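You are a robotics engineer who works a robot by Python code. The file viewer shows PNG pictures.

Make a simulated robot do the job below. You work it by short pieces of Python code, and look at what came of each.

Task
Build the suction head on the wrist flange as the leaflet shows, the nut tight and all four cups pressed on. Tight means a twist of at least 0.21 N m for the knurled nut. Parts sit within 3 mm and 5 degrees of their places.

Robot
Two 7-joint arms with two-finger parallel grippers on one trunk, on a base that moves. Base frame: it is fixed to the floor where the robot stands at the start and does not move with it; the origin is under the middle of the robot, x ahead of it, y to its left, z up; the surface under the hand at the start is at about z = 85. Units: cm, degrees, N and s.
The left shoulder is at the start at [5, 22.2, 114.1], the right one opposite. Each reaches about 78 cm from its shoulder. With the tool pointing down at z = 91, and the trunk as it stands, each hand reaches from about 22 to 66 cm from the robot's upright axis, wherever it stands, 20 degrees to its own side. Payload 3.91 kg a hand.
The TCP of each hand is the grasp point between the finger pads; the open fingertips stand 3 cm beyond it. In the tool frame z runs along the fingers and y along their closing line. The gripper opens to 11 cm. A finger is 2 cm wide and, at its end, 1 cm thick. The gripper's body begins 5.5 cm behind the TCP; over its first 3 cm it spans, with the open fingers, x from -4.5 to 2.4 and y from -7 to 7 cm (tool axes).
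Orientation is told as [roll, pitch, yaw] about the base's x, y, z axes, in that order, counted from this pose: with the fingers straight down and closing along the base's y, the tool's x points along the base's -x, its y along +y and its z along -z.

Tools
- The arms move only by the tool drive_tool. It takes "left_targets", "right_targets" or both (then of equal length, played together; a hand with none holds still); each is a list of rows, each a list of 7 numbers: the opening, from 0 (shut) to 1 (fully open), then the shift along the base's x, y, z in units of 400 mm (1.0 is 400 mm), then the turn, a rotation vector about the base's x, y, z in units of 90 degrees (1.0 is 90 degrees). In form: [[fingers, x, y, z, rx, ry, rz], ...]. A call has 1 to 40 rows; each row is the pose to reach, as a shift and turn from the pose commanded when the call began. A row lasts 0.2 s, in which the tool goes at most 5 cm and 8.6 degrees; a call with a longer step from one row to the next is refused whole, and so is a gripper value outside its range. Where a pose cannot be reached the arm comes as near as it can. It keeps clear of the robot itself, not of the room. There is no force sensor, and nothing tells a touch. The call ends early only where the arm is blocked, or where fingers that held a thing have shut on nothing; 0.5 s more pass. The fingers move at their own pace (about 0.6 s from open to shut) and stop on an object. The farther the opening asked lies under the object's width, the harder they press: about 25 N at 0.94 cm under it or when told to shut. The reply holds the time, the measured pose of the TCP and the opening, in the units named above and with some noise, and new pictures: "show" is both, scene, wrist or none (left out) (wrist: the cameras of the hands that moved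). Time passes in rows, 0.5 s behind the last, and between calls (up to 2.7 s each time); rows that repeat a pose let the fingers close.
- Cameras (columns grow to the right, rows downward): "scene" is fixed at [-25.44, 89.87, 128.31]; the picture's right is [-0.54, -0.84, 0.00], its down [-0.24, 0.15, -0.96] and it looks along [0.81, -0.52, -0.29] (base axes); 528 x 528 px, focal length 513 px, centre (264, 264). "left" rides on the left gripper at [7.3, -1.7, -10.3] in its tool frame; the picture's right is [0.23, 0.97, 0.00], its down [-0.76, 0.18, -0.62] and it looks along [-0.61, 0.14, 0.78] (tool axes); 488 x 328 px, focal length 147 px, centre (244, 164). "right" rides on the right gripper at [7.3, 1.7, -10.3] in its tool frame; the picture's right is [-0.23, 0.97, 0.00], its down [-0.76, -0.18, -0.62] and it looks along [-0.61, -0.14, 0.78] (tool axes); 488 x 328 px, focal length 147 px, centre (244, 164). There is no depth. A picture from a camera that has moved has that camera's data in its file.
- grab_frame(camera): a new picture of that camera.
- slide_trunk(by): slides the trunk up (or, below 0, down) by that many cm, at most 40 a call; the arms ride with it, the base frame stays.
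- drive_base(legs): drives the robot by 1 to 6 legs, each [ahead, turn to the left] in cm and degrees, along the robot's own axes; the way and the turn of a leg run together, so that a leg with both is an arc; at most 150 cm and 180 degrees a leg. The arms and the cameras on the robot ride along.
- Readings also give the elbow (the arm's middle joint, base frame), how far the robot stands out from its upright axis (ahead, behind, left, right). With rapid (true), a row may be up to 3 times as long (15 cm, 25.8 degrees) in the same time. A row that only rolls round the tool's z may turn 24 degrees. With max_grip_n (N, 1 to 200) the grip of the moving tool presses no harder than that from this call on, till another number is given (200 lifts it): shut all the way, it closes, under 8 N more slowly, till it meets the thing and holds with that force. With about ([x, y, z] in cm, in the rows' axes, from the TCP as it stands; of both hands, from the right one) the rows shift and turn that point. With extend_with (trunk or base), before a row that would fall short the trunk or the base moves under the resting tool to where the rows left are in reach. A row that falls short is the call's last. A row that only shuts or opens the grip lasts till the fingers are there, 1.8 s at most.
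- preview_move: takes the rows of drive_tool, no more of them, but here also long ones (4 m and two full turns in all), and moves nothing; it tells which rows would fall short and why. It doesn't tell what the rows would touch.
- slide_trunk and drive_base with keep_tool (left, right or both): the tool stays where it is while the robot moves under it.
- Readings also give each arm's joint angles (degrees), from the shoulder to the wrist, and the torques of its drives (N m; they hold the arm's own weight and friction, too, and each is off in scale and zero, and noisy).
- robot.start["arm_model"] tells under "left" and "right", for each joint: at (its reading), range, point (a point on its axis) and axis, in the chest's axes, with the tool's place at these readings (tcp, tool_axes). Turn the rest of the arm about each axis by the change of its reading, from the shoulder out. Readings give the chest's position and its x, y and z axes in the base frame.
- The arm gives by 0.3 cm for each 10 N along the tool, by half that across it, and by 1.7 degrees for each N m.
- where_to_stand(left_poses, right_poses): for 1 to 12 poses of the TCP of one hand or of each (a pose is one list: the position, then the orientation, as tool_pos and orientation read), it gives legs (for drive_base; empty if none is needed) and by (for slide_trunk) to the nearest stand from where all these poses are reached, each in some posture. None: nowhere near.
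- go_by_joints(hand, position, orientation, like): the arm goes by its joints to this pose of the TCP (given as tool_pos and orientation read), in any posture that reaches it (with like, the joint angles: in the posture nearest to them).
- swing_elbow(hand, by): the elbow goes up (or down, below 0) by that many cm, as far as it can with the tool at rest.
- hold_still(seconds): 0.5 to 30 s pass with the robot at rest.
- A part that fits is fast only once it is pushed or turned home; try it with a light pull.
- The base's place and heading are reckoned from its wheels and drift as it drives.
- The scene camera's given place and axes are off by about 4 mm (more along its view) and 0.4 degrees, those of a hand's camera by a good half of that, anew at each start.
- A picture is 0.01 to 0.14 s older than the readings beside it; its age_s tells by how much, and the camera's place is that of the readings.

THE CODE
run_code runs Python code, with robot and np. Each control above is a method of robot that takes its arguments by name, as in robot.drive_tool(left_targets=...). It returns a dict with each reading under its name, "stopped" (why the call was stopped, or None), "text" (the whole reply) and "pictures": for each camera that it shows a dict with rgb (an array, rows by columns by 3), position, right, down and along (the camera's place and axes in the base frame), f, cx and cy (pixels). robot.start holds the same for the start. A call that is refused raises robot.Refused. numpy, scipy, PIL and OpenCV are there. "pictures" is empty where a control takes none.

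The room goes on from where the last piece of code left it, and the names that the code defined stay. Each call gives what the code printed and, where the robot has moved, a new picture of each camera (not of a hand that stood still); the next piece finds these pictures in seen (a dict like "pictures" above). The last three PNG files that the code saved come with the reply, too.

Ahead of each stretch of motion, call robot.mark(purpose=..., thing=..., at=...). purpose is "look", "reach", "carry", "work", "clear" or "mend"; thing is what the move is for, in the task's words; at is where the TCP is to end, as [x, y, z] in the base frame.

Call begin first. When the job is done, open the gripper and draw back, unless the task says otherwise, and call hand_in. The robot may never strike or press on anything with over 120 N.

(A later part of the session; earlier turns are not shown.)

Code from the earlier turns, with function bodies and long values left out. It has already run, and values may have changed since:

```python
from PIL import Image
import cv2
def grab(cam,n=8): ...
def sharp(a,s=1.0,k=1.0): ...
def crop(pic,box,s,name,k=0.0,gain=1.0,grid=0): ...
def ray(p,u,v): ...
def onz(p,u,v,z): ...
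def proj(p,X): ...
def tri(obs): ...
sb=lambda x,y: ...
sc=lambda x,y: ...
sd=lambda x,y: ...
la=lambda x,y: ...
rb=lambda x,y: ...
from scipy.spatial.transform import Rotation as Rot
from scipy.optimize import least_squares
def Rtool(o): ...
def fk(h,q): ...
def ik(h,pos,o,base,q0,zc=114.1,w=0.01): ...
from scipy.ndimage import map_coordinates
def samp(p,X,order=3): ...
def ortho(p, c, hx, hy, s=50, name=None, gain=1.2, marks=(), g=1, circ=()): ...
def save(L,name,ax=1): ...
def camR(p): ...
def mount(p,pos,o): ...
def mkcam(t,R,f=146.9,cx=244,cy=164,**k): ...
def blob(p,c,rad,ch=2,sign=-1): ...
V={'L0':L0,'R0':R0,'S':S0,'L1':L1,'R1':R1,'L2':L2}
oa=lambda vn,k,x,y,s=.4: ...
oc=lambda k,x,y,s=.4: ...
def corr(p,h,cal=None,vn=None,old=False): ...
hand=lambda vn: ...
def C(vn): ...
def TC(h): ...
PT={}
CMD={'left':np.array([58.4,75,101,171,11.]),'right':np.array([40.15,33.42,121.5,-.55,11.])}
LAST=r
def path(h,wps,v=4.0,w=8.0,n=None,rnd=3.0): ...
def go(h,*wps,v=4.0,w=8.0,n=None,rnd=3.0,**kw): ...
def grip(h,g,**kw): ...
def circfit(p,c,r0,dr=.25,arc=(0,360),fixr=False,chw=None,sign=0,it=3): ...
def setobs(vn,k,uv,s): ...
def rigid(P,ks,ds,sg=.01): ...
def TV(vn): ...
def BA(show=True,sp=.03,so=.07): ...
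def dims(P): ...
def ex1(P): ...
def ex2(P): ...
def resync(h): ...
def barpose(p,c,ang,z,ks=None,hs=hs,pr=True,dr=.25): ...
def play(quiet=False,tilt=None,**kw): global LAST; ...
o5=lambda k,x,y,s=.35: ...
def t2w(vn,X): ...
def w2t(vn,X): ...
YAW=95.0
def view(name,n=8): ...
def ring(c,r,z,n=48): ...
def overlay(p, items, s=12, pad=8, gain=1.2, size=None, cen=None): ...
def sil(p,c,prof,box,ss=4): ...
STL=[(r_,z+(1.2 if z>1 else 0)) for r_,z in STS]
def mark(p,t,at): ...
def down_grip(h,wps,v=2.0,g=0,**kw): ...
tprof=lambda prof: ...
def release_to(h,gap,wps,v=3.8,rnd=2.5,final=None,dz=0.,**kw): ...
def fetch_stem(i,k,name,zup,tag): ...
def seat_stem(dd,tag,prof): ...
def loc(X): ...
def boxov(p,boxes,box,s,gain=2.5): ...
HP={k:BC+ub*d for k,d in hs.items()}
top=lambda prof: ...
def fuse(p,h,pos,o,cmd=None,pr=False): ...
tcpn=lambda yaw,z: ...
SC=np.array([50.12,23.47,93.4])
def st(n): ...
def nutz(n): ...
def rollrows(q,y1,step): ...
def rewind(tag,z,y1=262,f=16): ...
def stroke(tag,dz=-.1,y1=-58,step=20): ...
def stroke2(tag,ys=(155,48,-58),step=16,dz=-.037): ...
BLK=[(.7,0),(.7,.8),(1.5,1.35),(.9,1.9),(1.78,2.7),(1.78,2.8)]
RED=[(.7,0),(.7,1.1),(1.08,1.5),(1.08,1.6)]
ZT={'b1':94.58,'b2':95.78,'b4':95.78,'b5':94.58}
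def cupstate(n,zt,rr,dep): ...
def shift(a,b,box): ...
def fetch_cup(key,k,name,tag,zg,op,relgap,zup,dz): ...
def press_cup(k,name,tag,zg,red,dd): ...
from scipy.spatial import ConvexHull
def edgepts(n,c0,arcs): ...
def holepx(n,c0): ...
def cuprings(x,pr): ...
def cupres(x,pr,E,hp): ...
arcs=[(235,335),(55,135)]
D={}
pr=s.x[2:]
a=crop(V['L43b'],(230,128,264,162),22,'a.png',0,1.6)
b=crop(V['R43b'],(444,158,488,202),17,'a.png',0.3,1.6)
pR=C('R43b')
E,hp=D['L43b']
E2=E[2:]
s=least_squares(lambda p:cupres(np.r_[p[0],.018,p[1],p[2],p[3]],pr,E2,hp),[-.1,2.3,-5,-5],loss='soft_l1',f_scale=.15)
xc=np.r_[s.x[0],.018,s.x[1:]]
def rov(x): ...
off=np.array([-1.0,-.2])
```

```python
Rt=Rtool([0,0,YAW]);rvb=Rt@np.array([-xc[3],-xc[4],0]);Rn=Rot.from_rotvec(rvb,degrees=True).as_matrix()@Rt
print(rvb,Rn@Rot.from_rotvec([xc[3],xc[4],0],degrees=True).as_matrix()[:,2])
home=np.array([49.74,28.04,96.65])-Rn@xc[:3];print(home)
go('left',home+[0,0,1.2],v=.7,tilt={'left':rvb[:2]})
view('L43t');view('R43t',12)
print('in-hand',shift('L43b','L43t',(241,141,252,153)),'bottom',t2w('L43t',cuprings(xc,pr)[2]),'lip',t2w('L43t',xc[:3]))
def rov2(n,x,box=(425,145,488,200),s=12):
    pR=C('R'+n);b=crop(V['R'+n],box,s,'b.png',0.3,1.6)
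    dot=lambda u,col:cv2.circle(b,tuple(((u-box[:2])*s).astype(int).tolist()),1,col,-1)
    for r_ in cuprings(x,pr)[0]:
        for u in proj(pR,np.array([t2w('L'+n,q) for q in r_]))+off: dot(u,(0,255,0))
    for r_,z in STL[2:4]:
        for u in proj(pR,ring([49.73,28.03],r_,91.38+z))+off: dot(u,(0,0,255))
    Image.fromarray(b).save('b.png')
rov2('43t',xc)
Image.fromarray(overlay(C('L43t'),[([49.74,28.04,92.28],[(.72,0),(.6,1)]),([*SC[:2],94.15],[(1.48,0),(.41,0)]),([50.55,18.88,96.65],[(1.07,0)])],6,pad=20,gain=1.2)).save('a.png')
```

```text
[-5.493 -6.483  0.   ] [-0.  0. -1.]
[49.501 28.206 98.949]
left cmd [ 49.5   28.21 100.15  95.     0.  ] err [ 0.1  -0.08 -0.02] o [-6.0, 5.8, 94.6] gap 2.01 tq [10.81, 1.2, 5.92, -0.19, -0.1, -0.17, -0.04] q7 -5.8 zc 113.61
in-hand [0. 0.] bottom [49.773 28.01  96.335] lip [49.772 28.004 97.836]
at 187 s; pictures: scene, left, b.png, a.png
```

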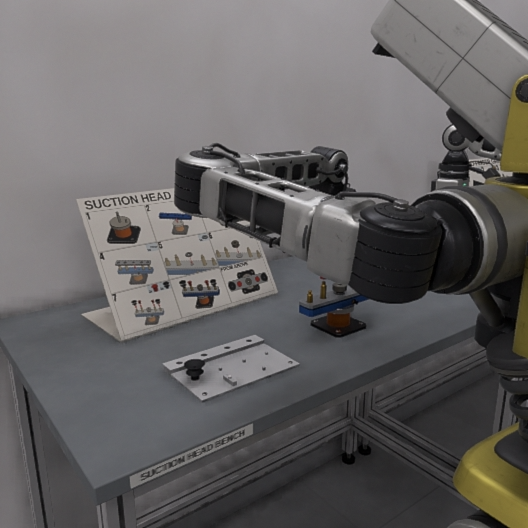

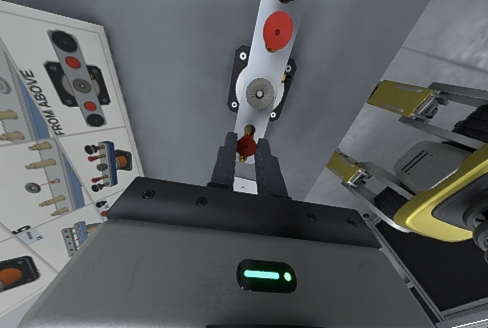

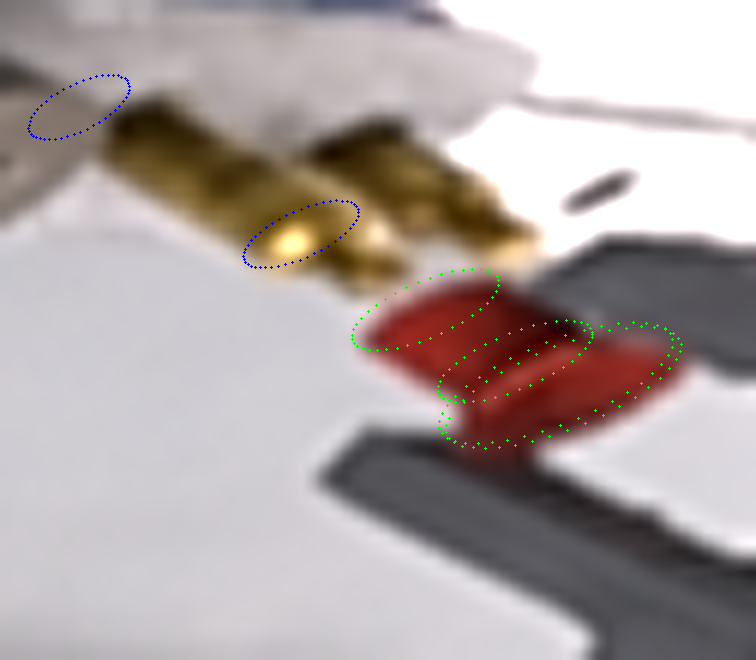

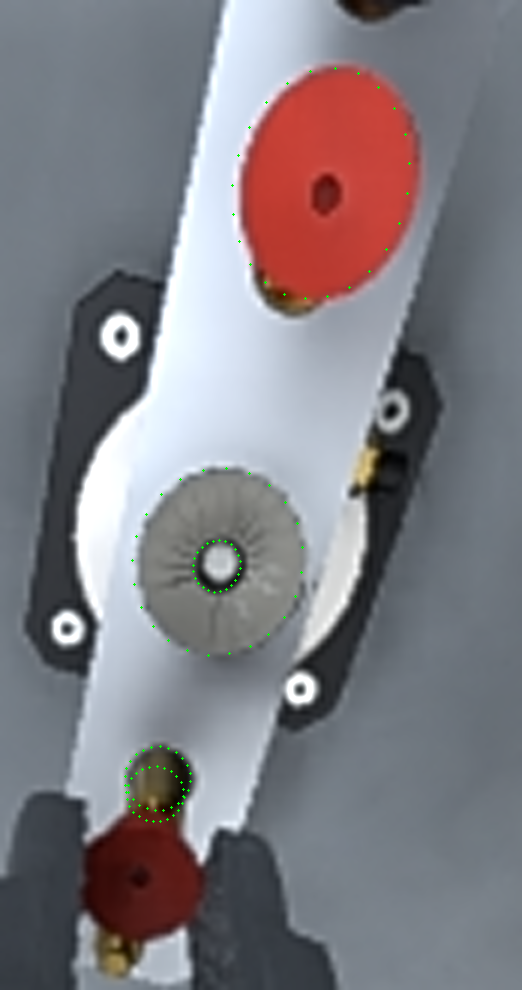

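```python
x,y,zh=home+[-.07,0,0]
go('left',[x,y,zh+.95],[x,y,zh+.3],v=.35,rnd=.1,max_grip_n=200);view('L43c');st('L43c')
d=shift('L43t','L43c',(241,141,252,153));print('in-hand',d);names=['t','c']
if np.abs(d).max()<.6 and V['L43c']['meas'][2]<zh+.56:
    mark("work","second red cup, pressed home and tried",[x,y,zh])
    go('left',[None,None,zh-.62],v=.25);view('L43d');st('L43d')
    print('in-hand',shift('L43t','L43d',(241,141,252,153)));names+=['d']
    if abs(V['L43d']['meas'][2]-zh)<.15:
        go('left',[None,None,zh+.18],v=.4);view('L43e');st('L43e');names+=['e']
        print('in-hand',shift('L43t','L43e',(241,141,252,153)),'world',shift('L43d','L43e',(245,80,275,115)))
view('R43');view('S43')
save([crop(V['L43'+s_],(220,70,284,170),6,'a.png',0,1.4) for s_ in names],'a.png')
crop(V['R43'],(340,110,488,200),9,'b.png',.5,1.3,10);
```

```text
left cmd [49.43 28.21 99.25 95.    0.  ] err [0.04 0.07 0.03] o [-6.0, 5.8, 94.6] gap 1.99 tq [10.81, 0.21, 6.03, -0.63, 0.04, -0.04, -0.02] q7 -5.3 zc 113.61
L43c meas [49.47 28.2  99.21] cmd [49.43 28.21 99.25 95.    0.  ]
in-hand [-0.03  0.04]
left cmd [49.43 28.21 98.33 95.    0.  ] err [-0.   -0.02  0.75] o [-6.3, 5.9, 94.7] gap 1.99 tq [6.83, 0.31, 2.54, 0.51, 0.15, -0.19, -0.04] q7 -5.2 zc 113.64
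L43d meas [49.46 28.2  99.05] cmd [49.43 28.21 98.33 95.    0.  ]
in-hand [-0.12 -0.13]
left cmd [49.43 28.21 99.13 95.    0.  ] err [ 0.02 -0.03 -0.05] o [-6.0, 5.9, 94.6] gap 1.99 tq [11.4, 0.39, 6.57, -0.18, -0.04, 0.02, -0.01] q7 -5.2 zc 113.44
L43e meas [49.53 28.12 99.05] cmd [49.43 28.21 99.13 95.    0.  ]
in-hand [0.01 0.02] world [-0.02 -0.06]
at 191 s; pictures: scene, left, a.png, b.png
```

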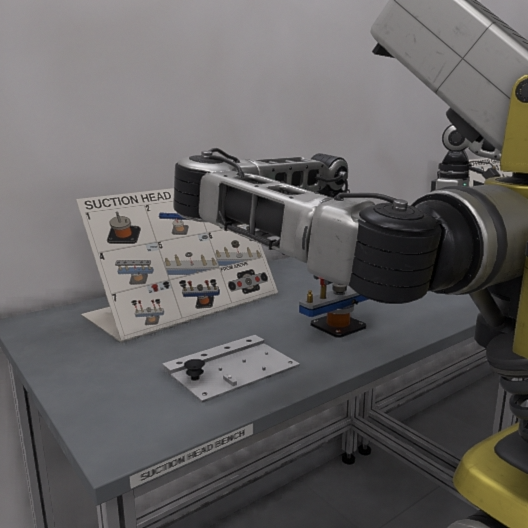

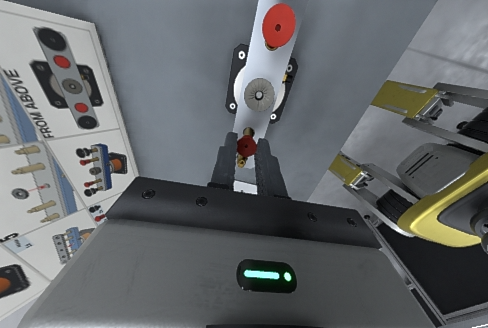

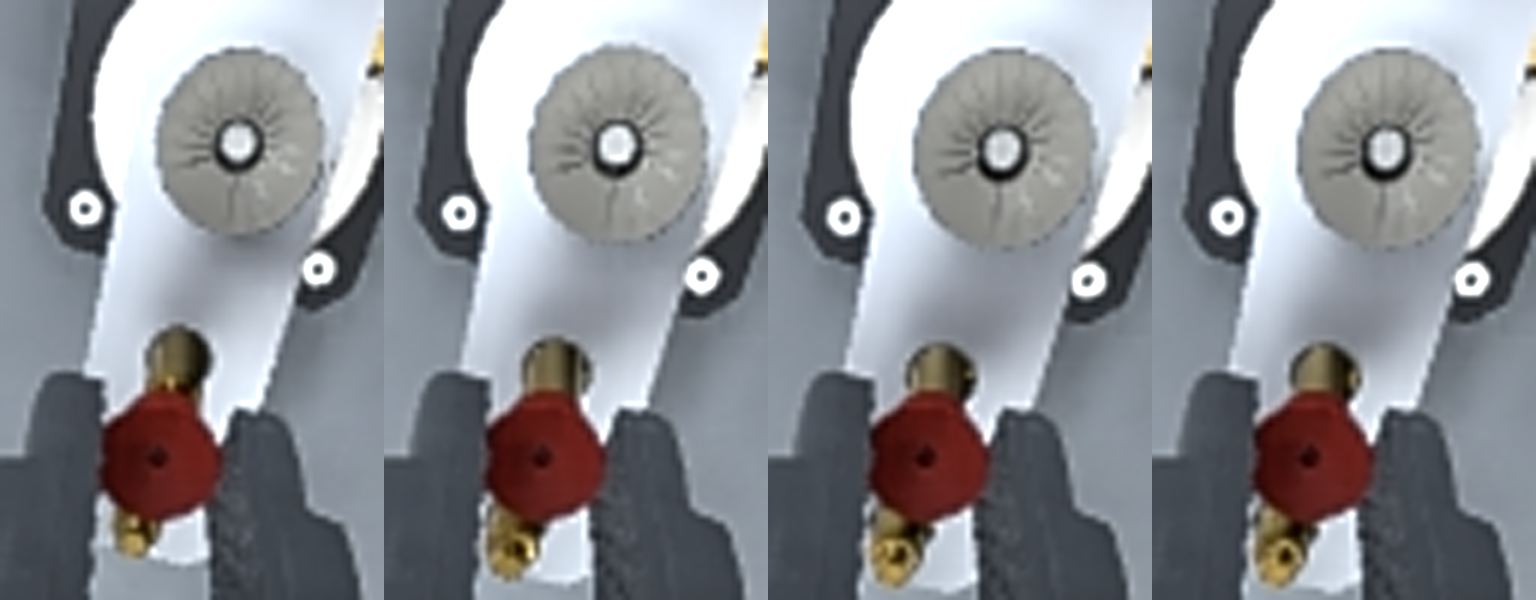

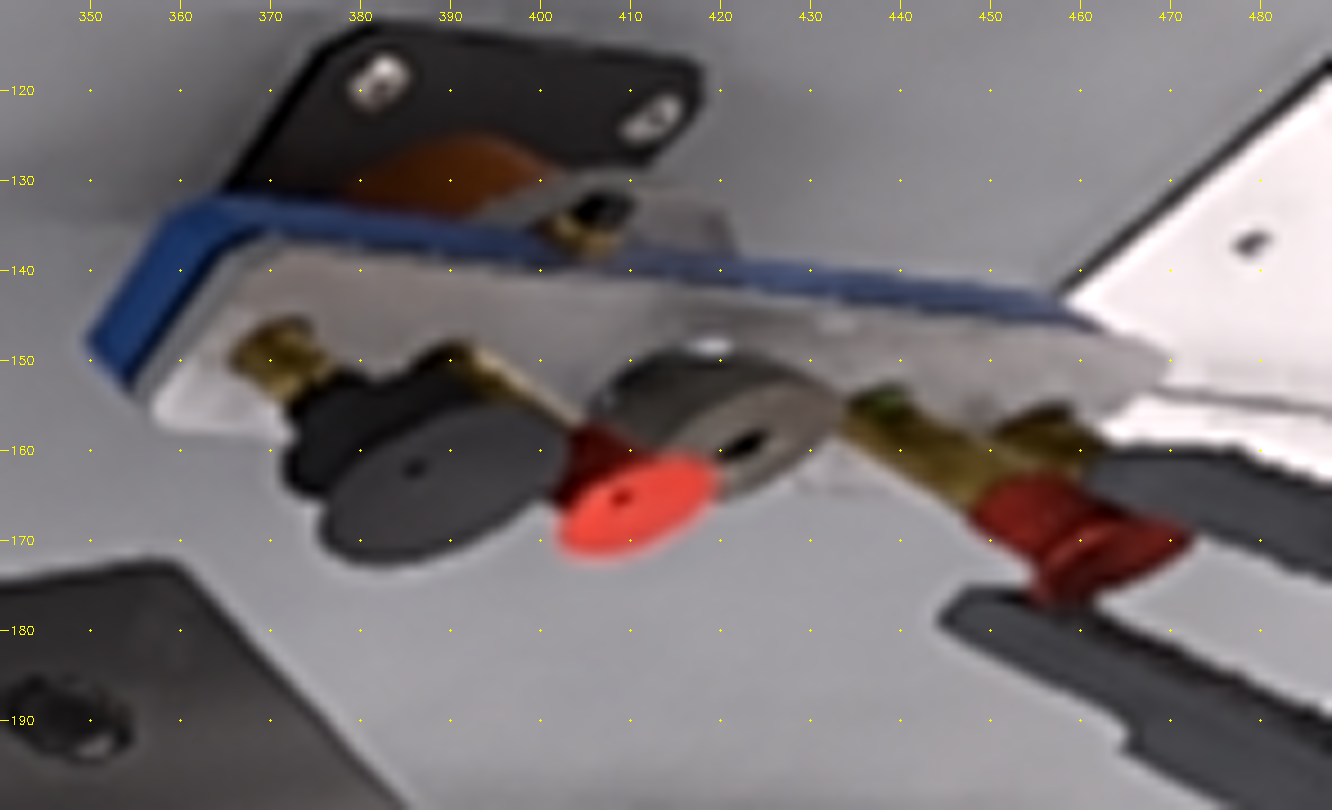

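```python
go('left',[None,None,99.3],v=.4);view('L43f');view('R43f');view('S43f');st('L43f')
print('in-hand',shift('L43e','L43f',(241,141,252,153)),'world',shift('L43e','L43f',(245,80,275,115)),'c->d',shift('L43c','L43d',(245,80,275,115)))
print('R',shift('R43','R43f',(446,160,474,180)),shift('R43','R43f',(347,130,420,172)))
crop(V['S43f'],(295,260,365,315),13,'c.png',.4,1.8,10);
```

```text
left cmd [49.43 28.21 99.3  95.    0.  ] err [ 0.01 -0.02 -0.22] o [-6.0, 5.9, 94.6] gap 1.99 tq [13.61, 1.13, 8.06, -0.26, 0.37, 0.33, -0.04] q7 -5.1 zc 113.45
L43f meas [49.52 28.13 99.06] cmd [49.43 28.21 99.3  95.    0.  ]
in-hand [0.02 0.01] world [ 0.01 -0.12] c->d [0.28 0.77]
R [ 0.31 -0.1 ] [ 0.24 -0.19]
at 191 s; pictures: scene, c.png
```

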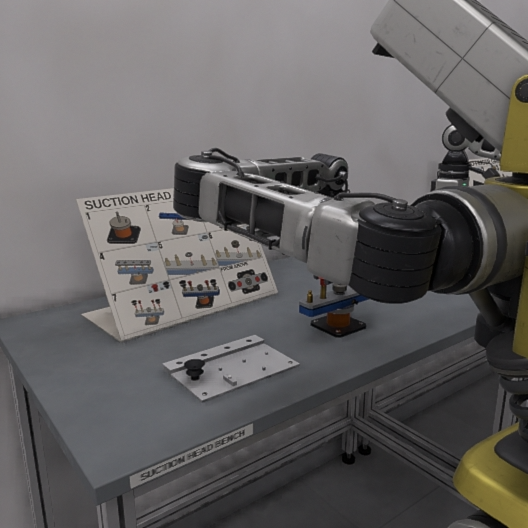

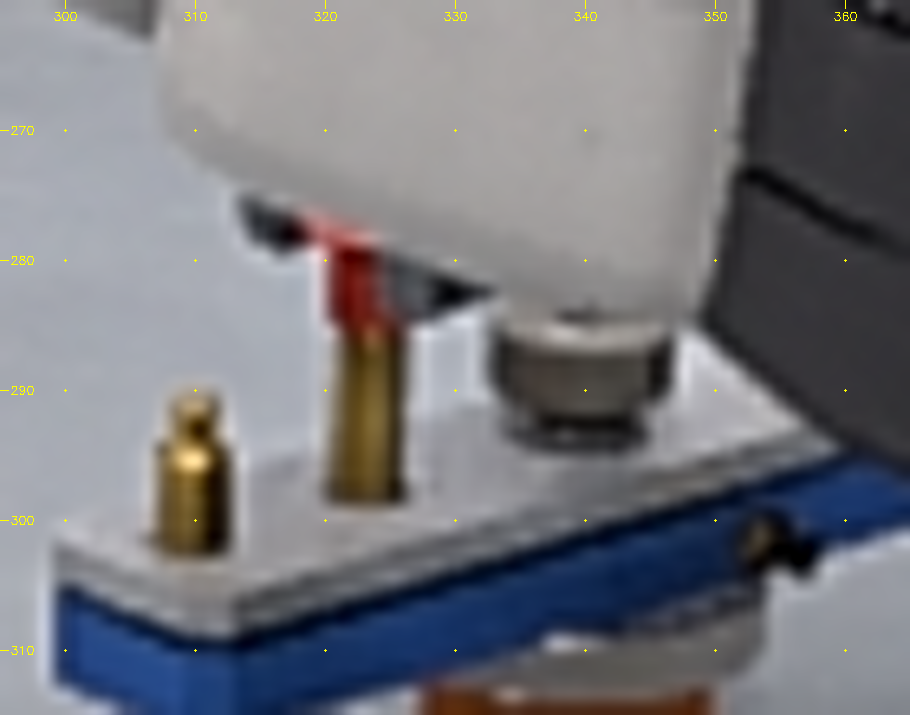

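```python
def play1(h,t,tiltv,i0,i1,**kw):
    global LAST
    c=CMD[h];rows=[]
    for i,q in enumerate(t):
        rv=np.r_[tiltv,0]*np.clip((i-i0)/(i1-i0),0,1)
        rows.append([float(q[4]/11),*map(float,(q[:3]-c[:3])/40),*map(float,rv/90)])
    r=robot.drive_tool(**{h+'_targets':rows},**kw);LAST=r;CMD[h]=np.array(t[-1]).copy()
    print(r['stopped'],r[h+'_tool_pos'],r[h+'_orientation'],r[h+'_finger_gap'])
    assert not r['stopped']
c=PT['blk2']
mark("reach","second black cup",[c[0],c[1],89.7])
h='left';q=CMD[h].copy();q[4]=3.3;q[2]-=.22;c0=CMD[h].copy();CMD[h]=q.copy()
p_=np.r_[[q,q,q],path(h,[[q[0]-.2,q[1]+.2,101.8],[c[0]+1,c[1]-6,99,YAW,4.7],[c[0]-.1,c[1]+.04,94.5,YAW,4.7],[c[0]-.1,c[1]+.04,89.7]],3.6,rnd=2)];CMD[h]=c0
play1(h,p_,-rvb[:2],4,12)
view('L44o');view('R44o');cupstate('L44o',1.5,1.78,.45)
Image.fromarray(overlay(TV('L44o'),[([0,0.02,4.3],tprof(BLK))],10,size=(70,70),gain=1.5)).save('a.png')
crop(V['R44o'],(340,110,488,200),9,'b.png',.5,1.2,10);
```

```text
None [44.82, 58.58, 89.66] [-0.1, -0.2, 95.1] 4.75
L44o lip [-0.029 -0.068] hole [ 0.017 -0.089] meas [44.9  58.57 89.66]
at 195 s; pictures: scene, left, a.png, b.png
```

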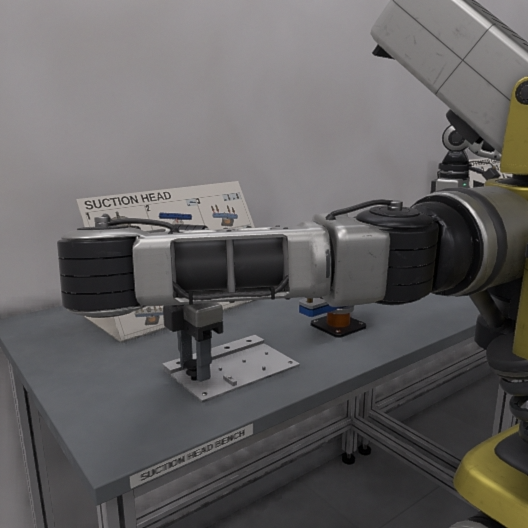

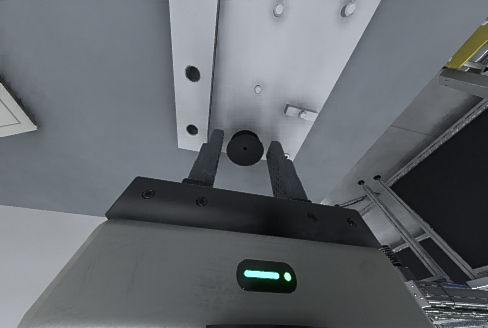

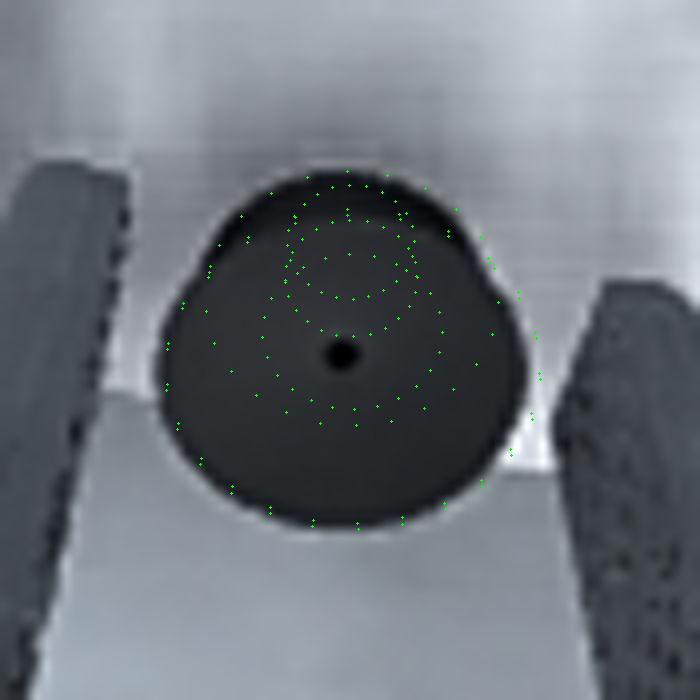

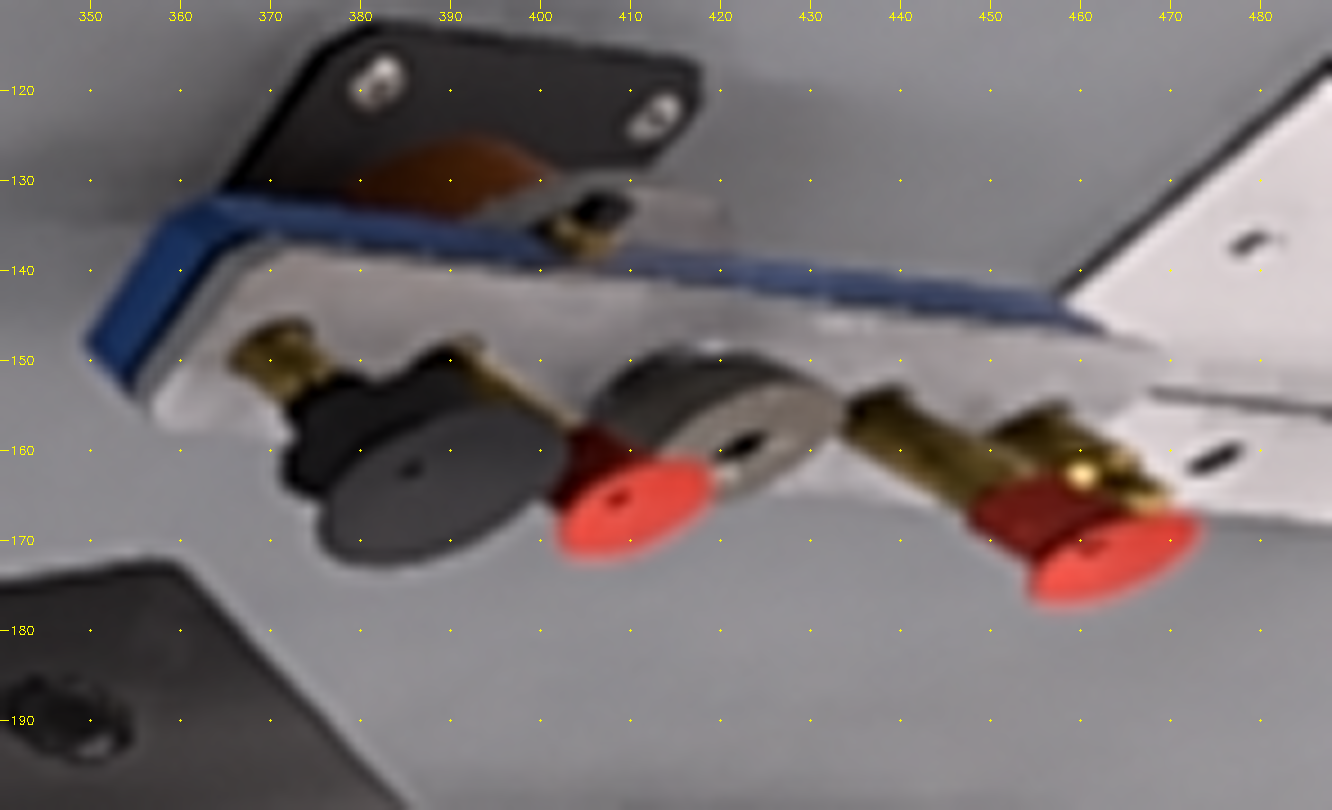

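```python
q=CMD['left'].copy();q[0]+=.09;q[1]+=.02;q2=q.copy();q2[4]=0
play(left=[q,q2,q2,q2,q2],max_grip_n=15);view('L44a');cupstate('L44a',1.5,1.78,.45)
assert 3.3<LAST['left_finger_gap']<3.6
k='b5';t=HP[k]
mark("carry","second black cup onto the outer left stem",[t[0],t[1],98.15])
go('left',[None,None,96.5],[t[0]-.8,t[1]+5,101.8],[t[0],t[1],101.8],v=3.3,rnd=4)
n='L44b';view(n);cupstate(n,1.5,1.78,.45);print(shift('L38',n,(232,128,262,138)),shift('L38',n,(241,143,252,154)))
save([overlay(TV(m),[([0,0.02,4.3],tprof(BLK))],10,size=(50,70),gain=1.5,cen=(246,140)) for m in('L44a',n)]+[ortho(C(n),[*t[:2],ZT[k]],2.5,2,140,gain=1.1,g=.5,circ=[(*t[:2],.3)])],'a.png')
print('cup',t2w(n,[0,.02,4.3]),'stem',t,'red2',circfit(C(n),[49.74,28.04,96.65],1.07,.25))
```

```text
left cmd [44.97 58.66 89.7  95.    0.  ] err [ 0.05 -0.09  0.11] o [-0.1, -0.2, 95.1] gap 3.46 tq [7.29, 0.32, 5.69, 0.6, 0.07, 0.01, -0.05] q7 -40.7 zc 113.39
L44a lip [-0.011  0.039] hole [0.036 0.018] meas [44.96 58.59 89.73]
left cmd [ 49.46  31.6  101.8   95.     0.  ] err [0.11 0.08 0.01] o [-0.1, -0.2, 95.1] gap 3.46 tq [11.06, 1.05, 6.26, -0.42, 0.05, -0.03, 0.0] q7 -10.9 zc 113.7
L44b lip [0.005 0.041] hole [0.046 0.013] meas [ 49.54  31.62 101.82]
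[ 0.04 -0.11] [0.09 0.07]
cup [49.484 31.62  97.508] stem [49.46 31.6  91.3 ] red2 (array([49.706, 28.034, 96.65 ]), np.float64(1.082586506142386), np.float64(0.007420651887799057))
at 199 s; pictures: scene, left, a.png
```

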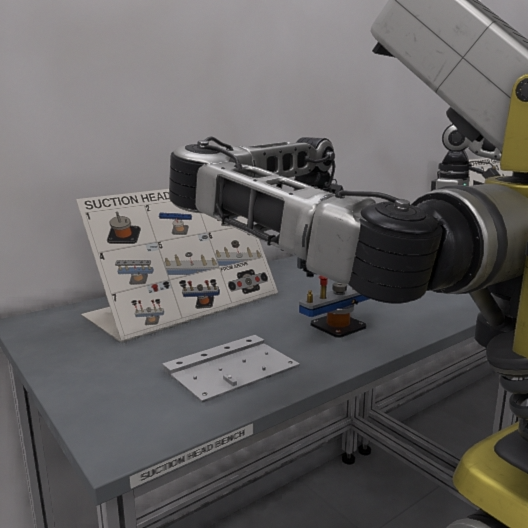

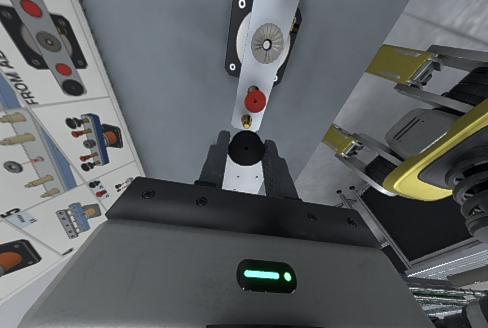

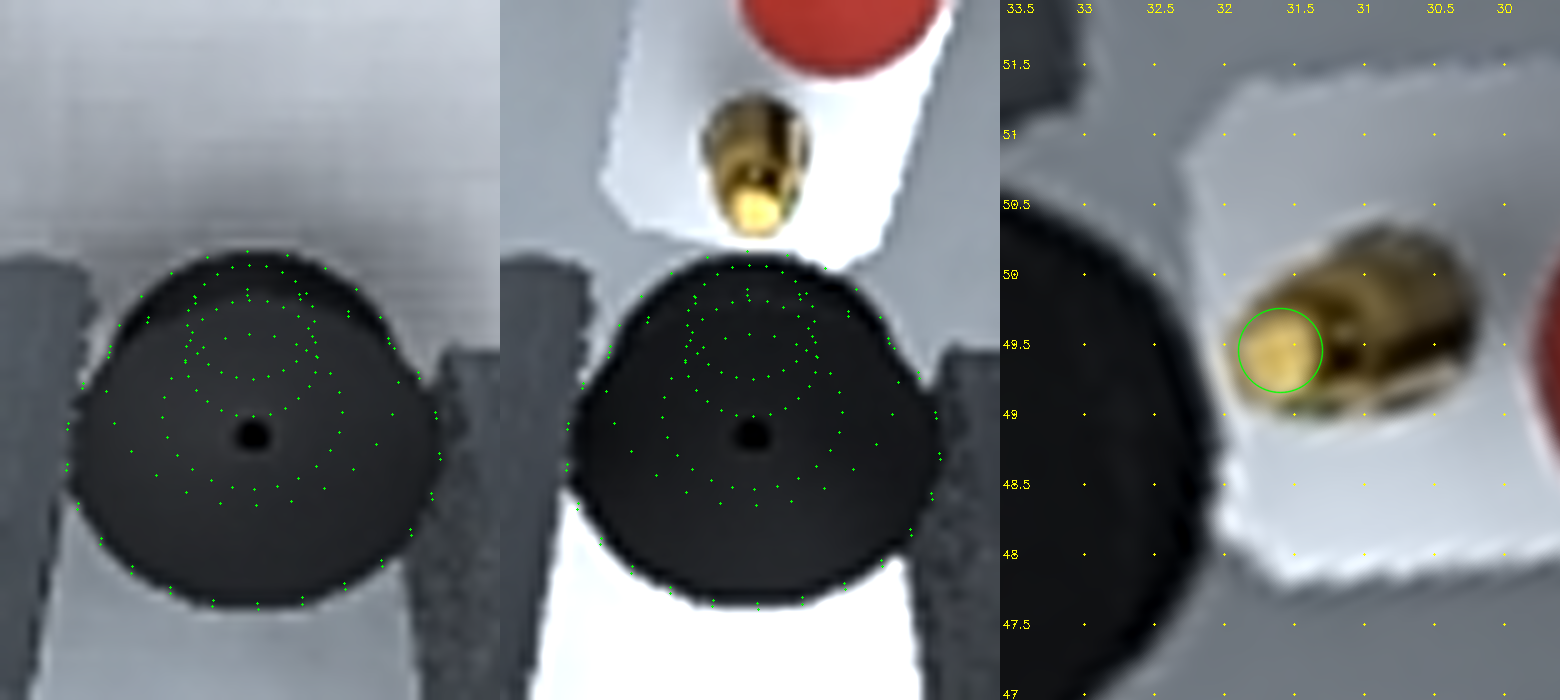

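```python
ZT['b5']=94.61
press_cup('b5','second black cup','44',89.7,False,[-.04,0])
if 'L44e' in V: print('world',shift('L44d','L44e',(240,95,272,125)),'c->d',shift('L44c','L44d',(240,95,272,125)))
```

```text
left cmd [49.42 31.6  98.48 95.    0.  ] err [ 0.04 -0.04  0.1 ] o [-0.2, -0.1, 95.1] gap 3.46 tq [10.88, 0.96, 5.89, -0.55, 0.17, 0.08, -0.08] q7 -10.1 zc 113.7
L44c lip [0.004 0.042] hole [0.048 0.011] meas [49.46 31.58 98.56]
in-hand shift [ 0.   -0.01]
left cmd [49.42 31.6  97.46 95.    0.  ] err [-0.06  0.07  0.67] o [-0.3, 0.0, 95.1] gap 3.46 tq [6.37, 0.09, 1.8, 0.55, -0.02, -0.67, -0.01] q7 -10.3 zc 113.54
L44d lip [0.001 0.049] hole [0.045 0.013] meas [49.42 31.67 98.13]
left cmd [49.42 31.6  98.38 95.    0.  ] err [-0.04  0.07 -0.25] o [-0.2, 0.0, 95.0] gap 3.46 tq [13.09, 1.38, 7.57, -0.4, 0.23, 0.25, -0.06] q7 -10.2 zc 113.65
L44e lip [-0.     0.047] hole [0.045 0.012] meas [49.41 31.62 98.16]
world [0.09 0.04] c->d [0.29 1.55]
at 204 s; pictures: scene, left, a.png, b.png, c.png
```

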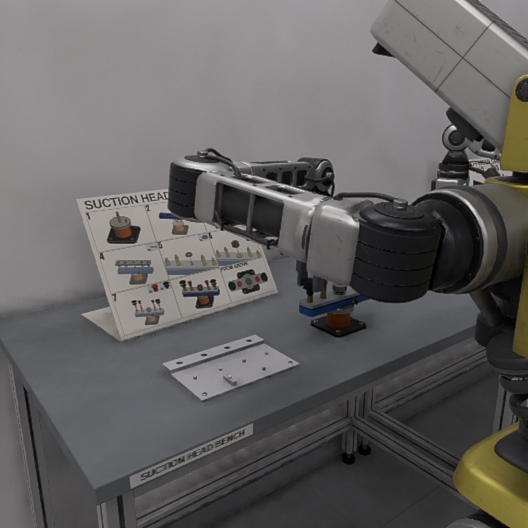

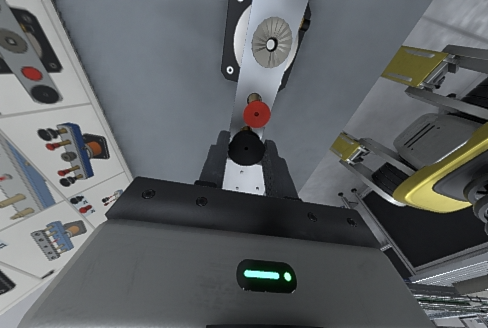

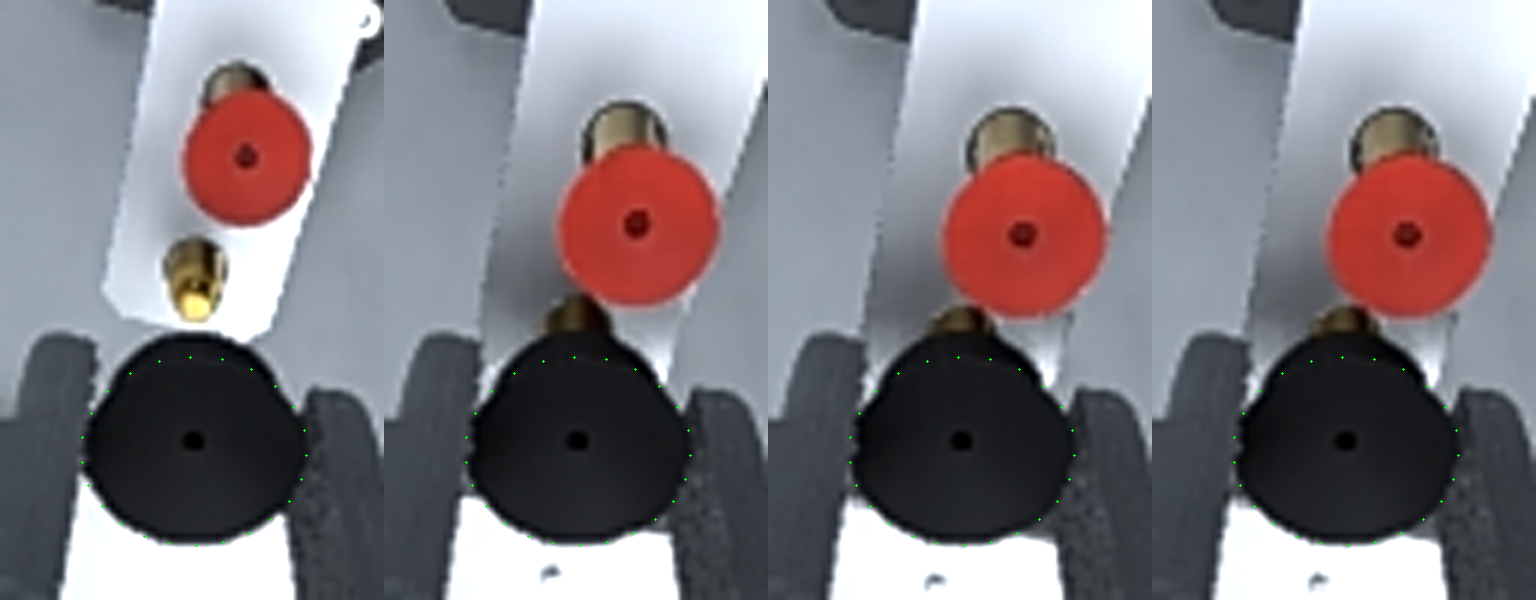

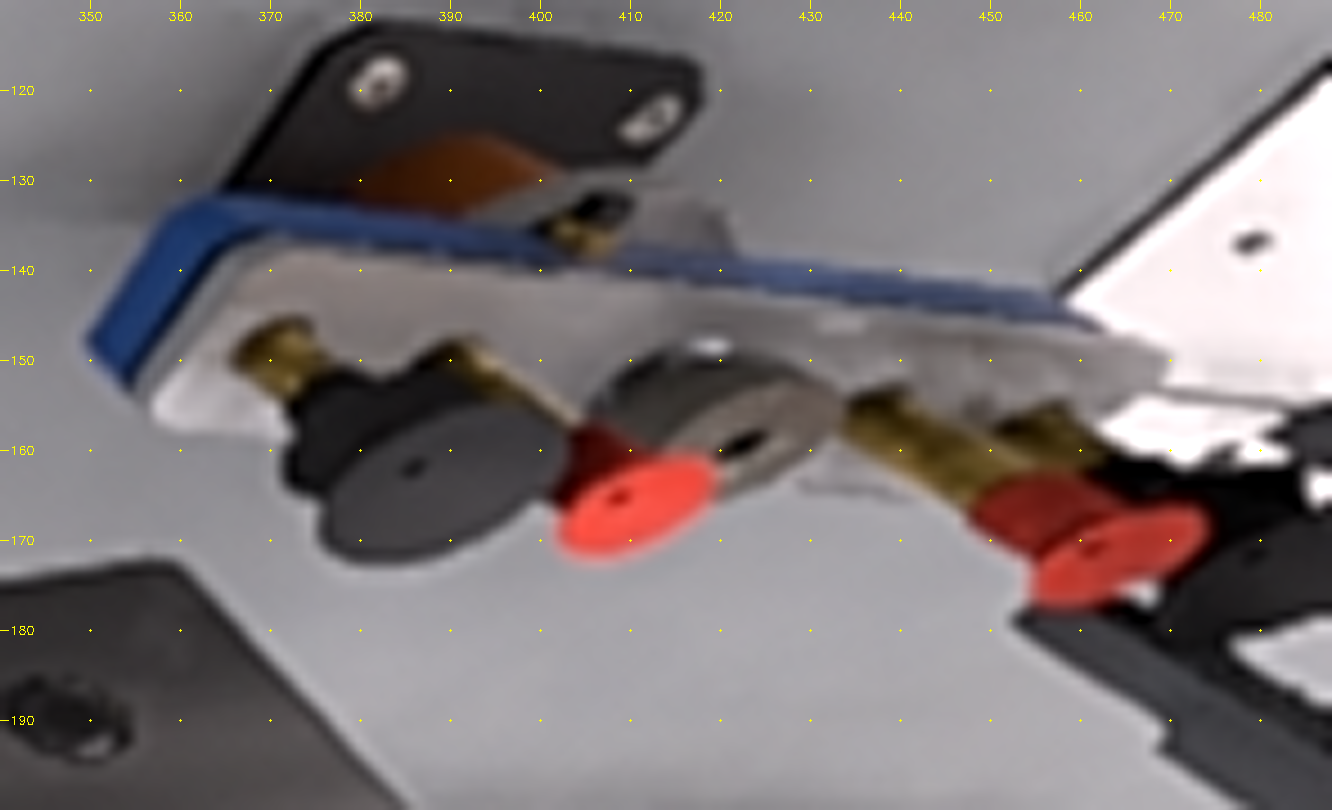

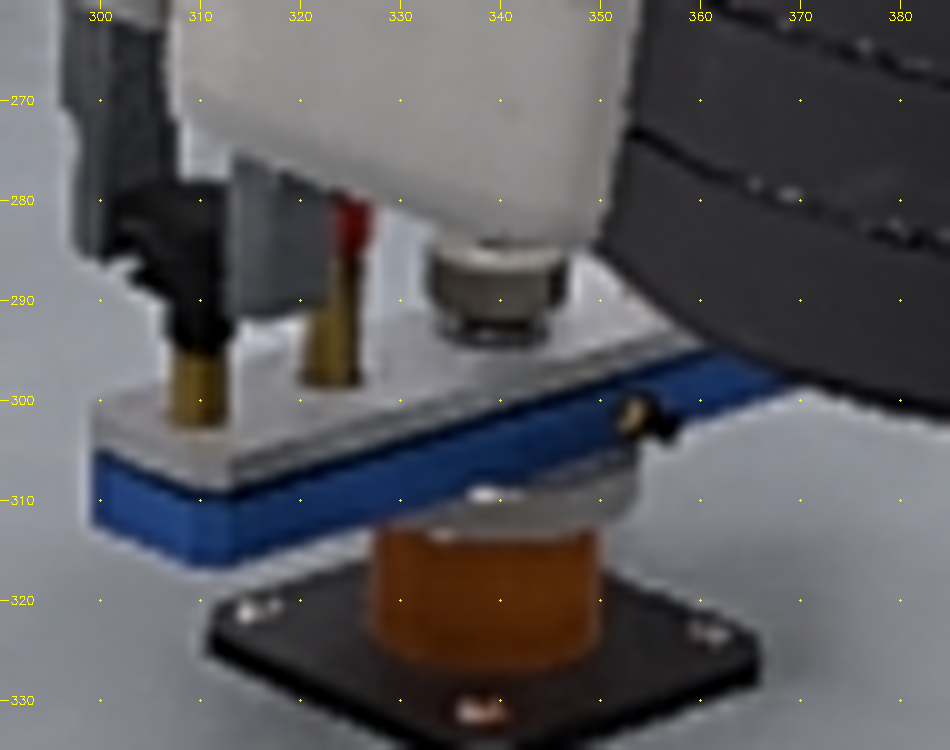

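```python
mark("clear","finished suction head",[43,24,112])
release_to('left',4.7,[[None,None,104,YAW,6],[43,24,112,YAW,11]],v=3.5,rnd=2,dz=-.22)
view('L45',12);view('R45',12);view('S45',16)
print(LAST['text'])
for k,rr in(('b1',1.78),('b2',1.08),('b4',1.08),('b5',1.78)):
    c,r_,e=circfit(C('L45'),[*HP[k][:2],96.65],rr,.3);print(k,c,round(r_,3),(c-HP[k])[:2].round(2))
ortho(C('L45'),[50.1,23.5,96.65],5,12,55,'a.png',gain=1.1)
it=[([*HP[k][:2],96.65-p_[-1][1]],[p_[0],p_[-1]]) for k,p_ in(('b1',BLK),('b2',RED),('b4',RED),('b5',BLK))]
Image.fromarray(overlay(C('S45'),it,11,size=(110,90),cen=(342,297),gain=1.7)).save('b.png')
crop(V['R45'],(340,110,488,200),9,'c.png',.5,1.2,10);nutz('R45')
print('leaflet shift',shift('S','S45',(82,305,170,345)),'tray',shift('S','S45',(190,385,225,405)),'flange base',shift('S','S45',(308,322,370,340)))
```

```text
left cmd [ 43.  24. 112.  95.  11.] err [-0.08 -0.02  0.09] o [0.0, -0.2, 95.1] gap 11.02 tq [10.8, 1.93, 6.09, -1.67, 0.14, 0.15, 0.02] q7 1.1 zc 113.67
time_s: 206.4
left_tool_pos: [42.92, 23.98, 112.09]
left_orientation: [0.0, -0.2, 95.1]
left_finger_gap: 11.02
left_joint angles: [112.9, 9.3, -83.0, 91.5, -67.0, 99.7, 1.1]
left_joint torques: [10.8, 1.93, 6.09, -1.67, 0.14, 0.15, 0.02]
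left_elbow: [39.24, 51.84, 125.32]
right_tool_pos: [49.17, -7.52, 104.04]
right_orientation: [-0.2, 0.0, 25.1]
right_finger_gap: 5.38
right_joint angles: [102.6, 66.3, -88.4, 100.2, 97.3, -102.0, 9.2]
right_joint torques: [9.62, -1.52, 6.24, -0.75, 0.1, 0.03, -0.01]
right_elbow: [24.59, -21.43, 117.02]
left joints allow a turn about the tool's z of: [170.0, -200.0]
trunk travel left (down, up): [-37.8, 10.5]
robot x, y, heading: [6.57, 27.08, -0.7]
stands out: [47.4, 29.3, 30.5, 54.9]
chest position: [6.64, 27.25, 113.67]
chest axes: [[1.0, -0.0086, 0.0], [0.0086, 1.0, 0.0], [0.0, 0.0, 1.0]]
b1 [50.84 15.22 96.65] 1.784 [-0.01 -0.05]
b2 [50.496 18.829 96.65 ] 1.069 [-0.05 -0.04]
b4 [49.701 28.022 96.65 ] 1.067 [-0.06  0.  ]
b5 [49.382 31.616 96.65 ] 1.779 [-0.08  0.02]
R45 nut top z 94.16 px [422.45 159.73]
leaflet shift [ 0.   -0.02] tray [-0. -0.] flange base [-0.   -0.05]
at 206 s; pictures: scene, left, a.png, b.png, c.png
```

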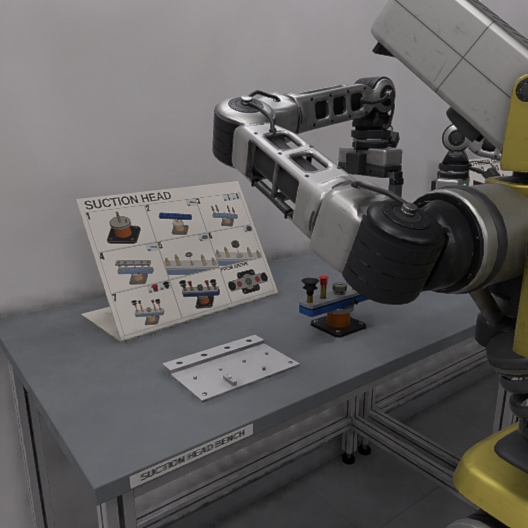

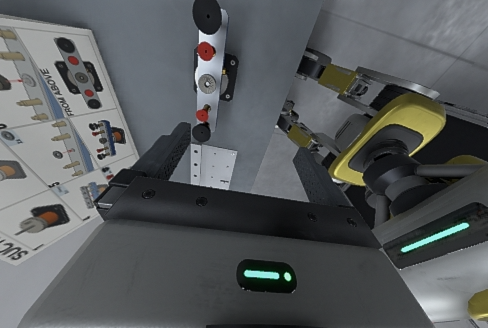

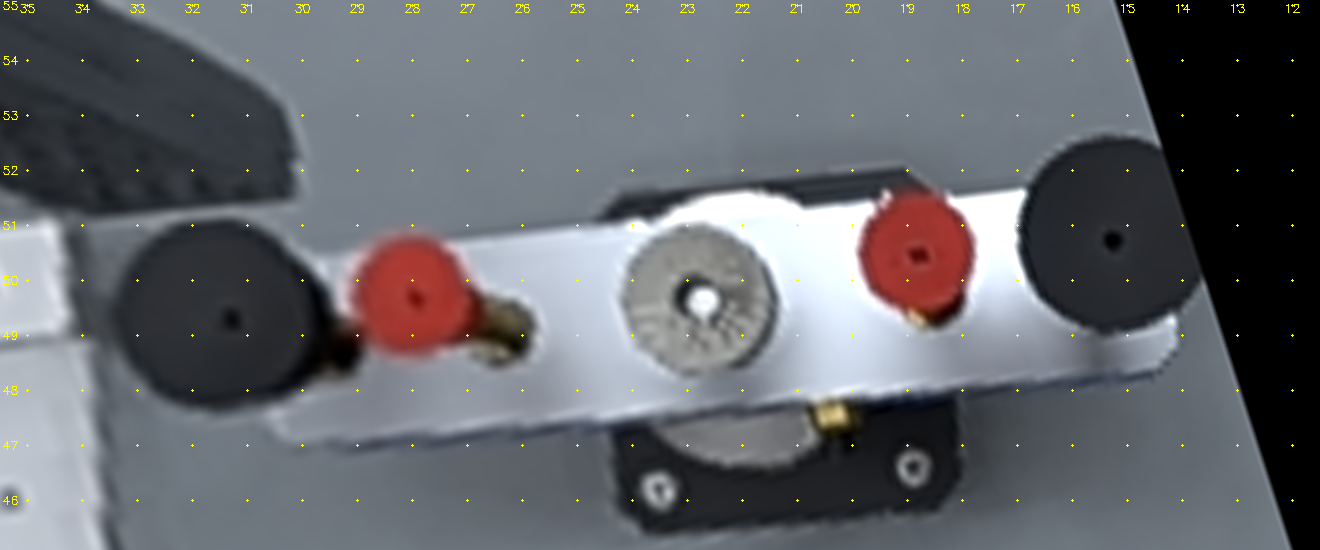

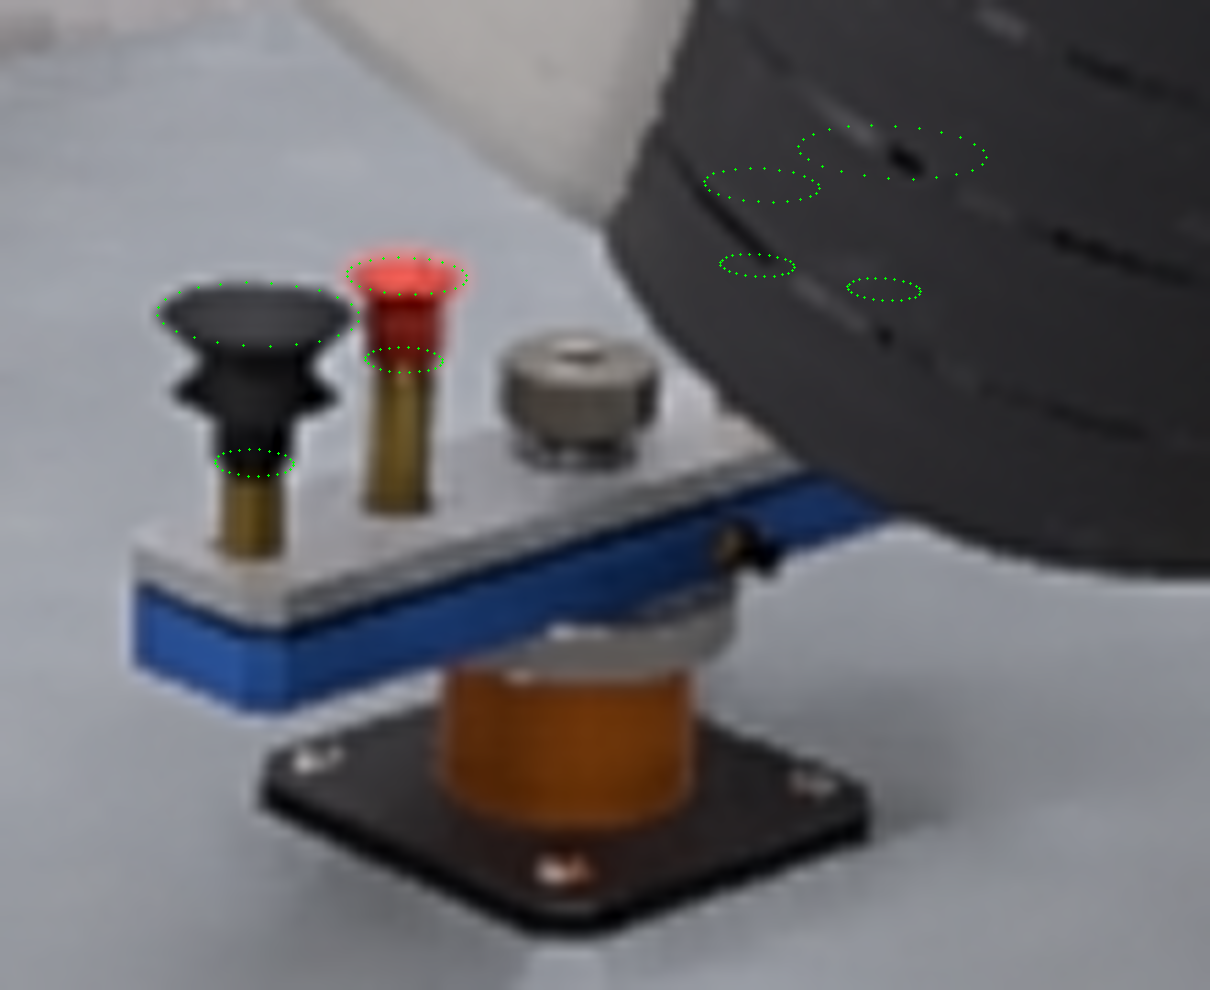

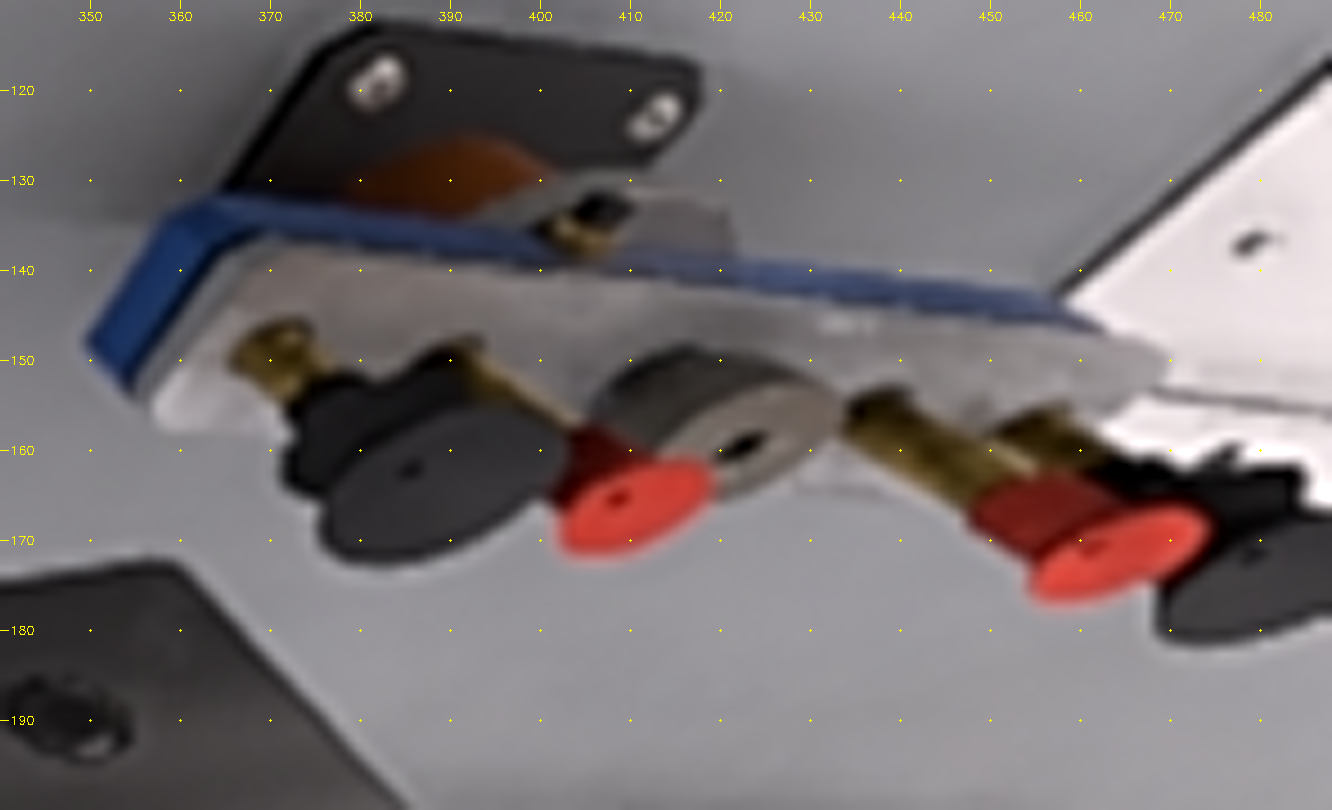

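Request:
hand_in()

```text
Handed in.
```

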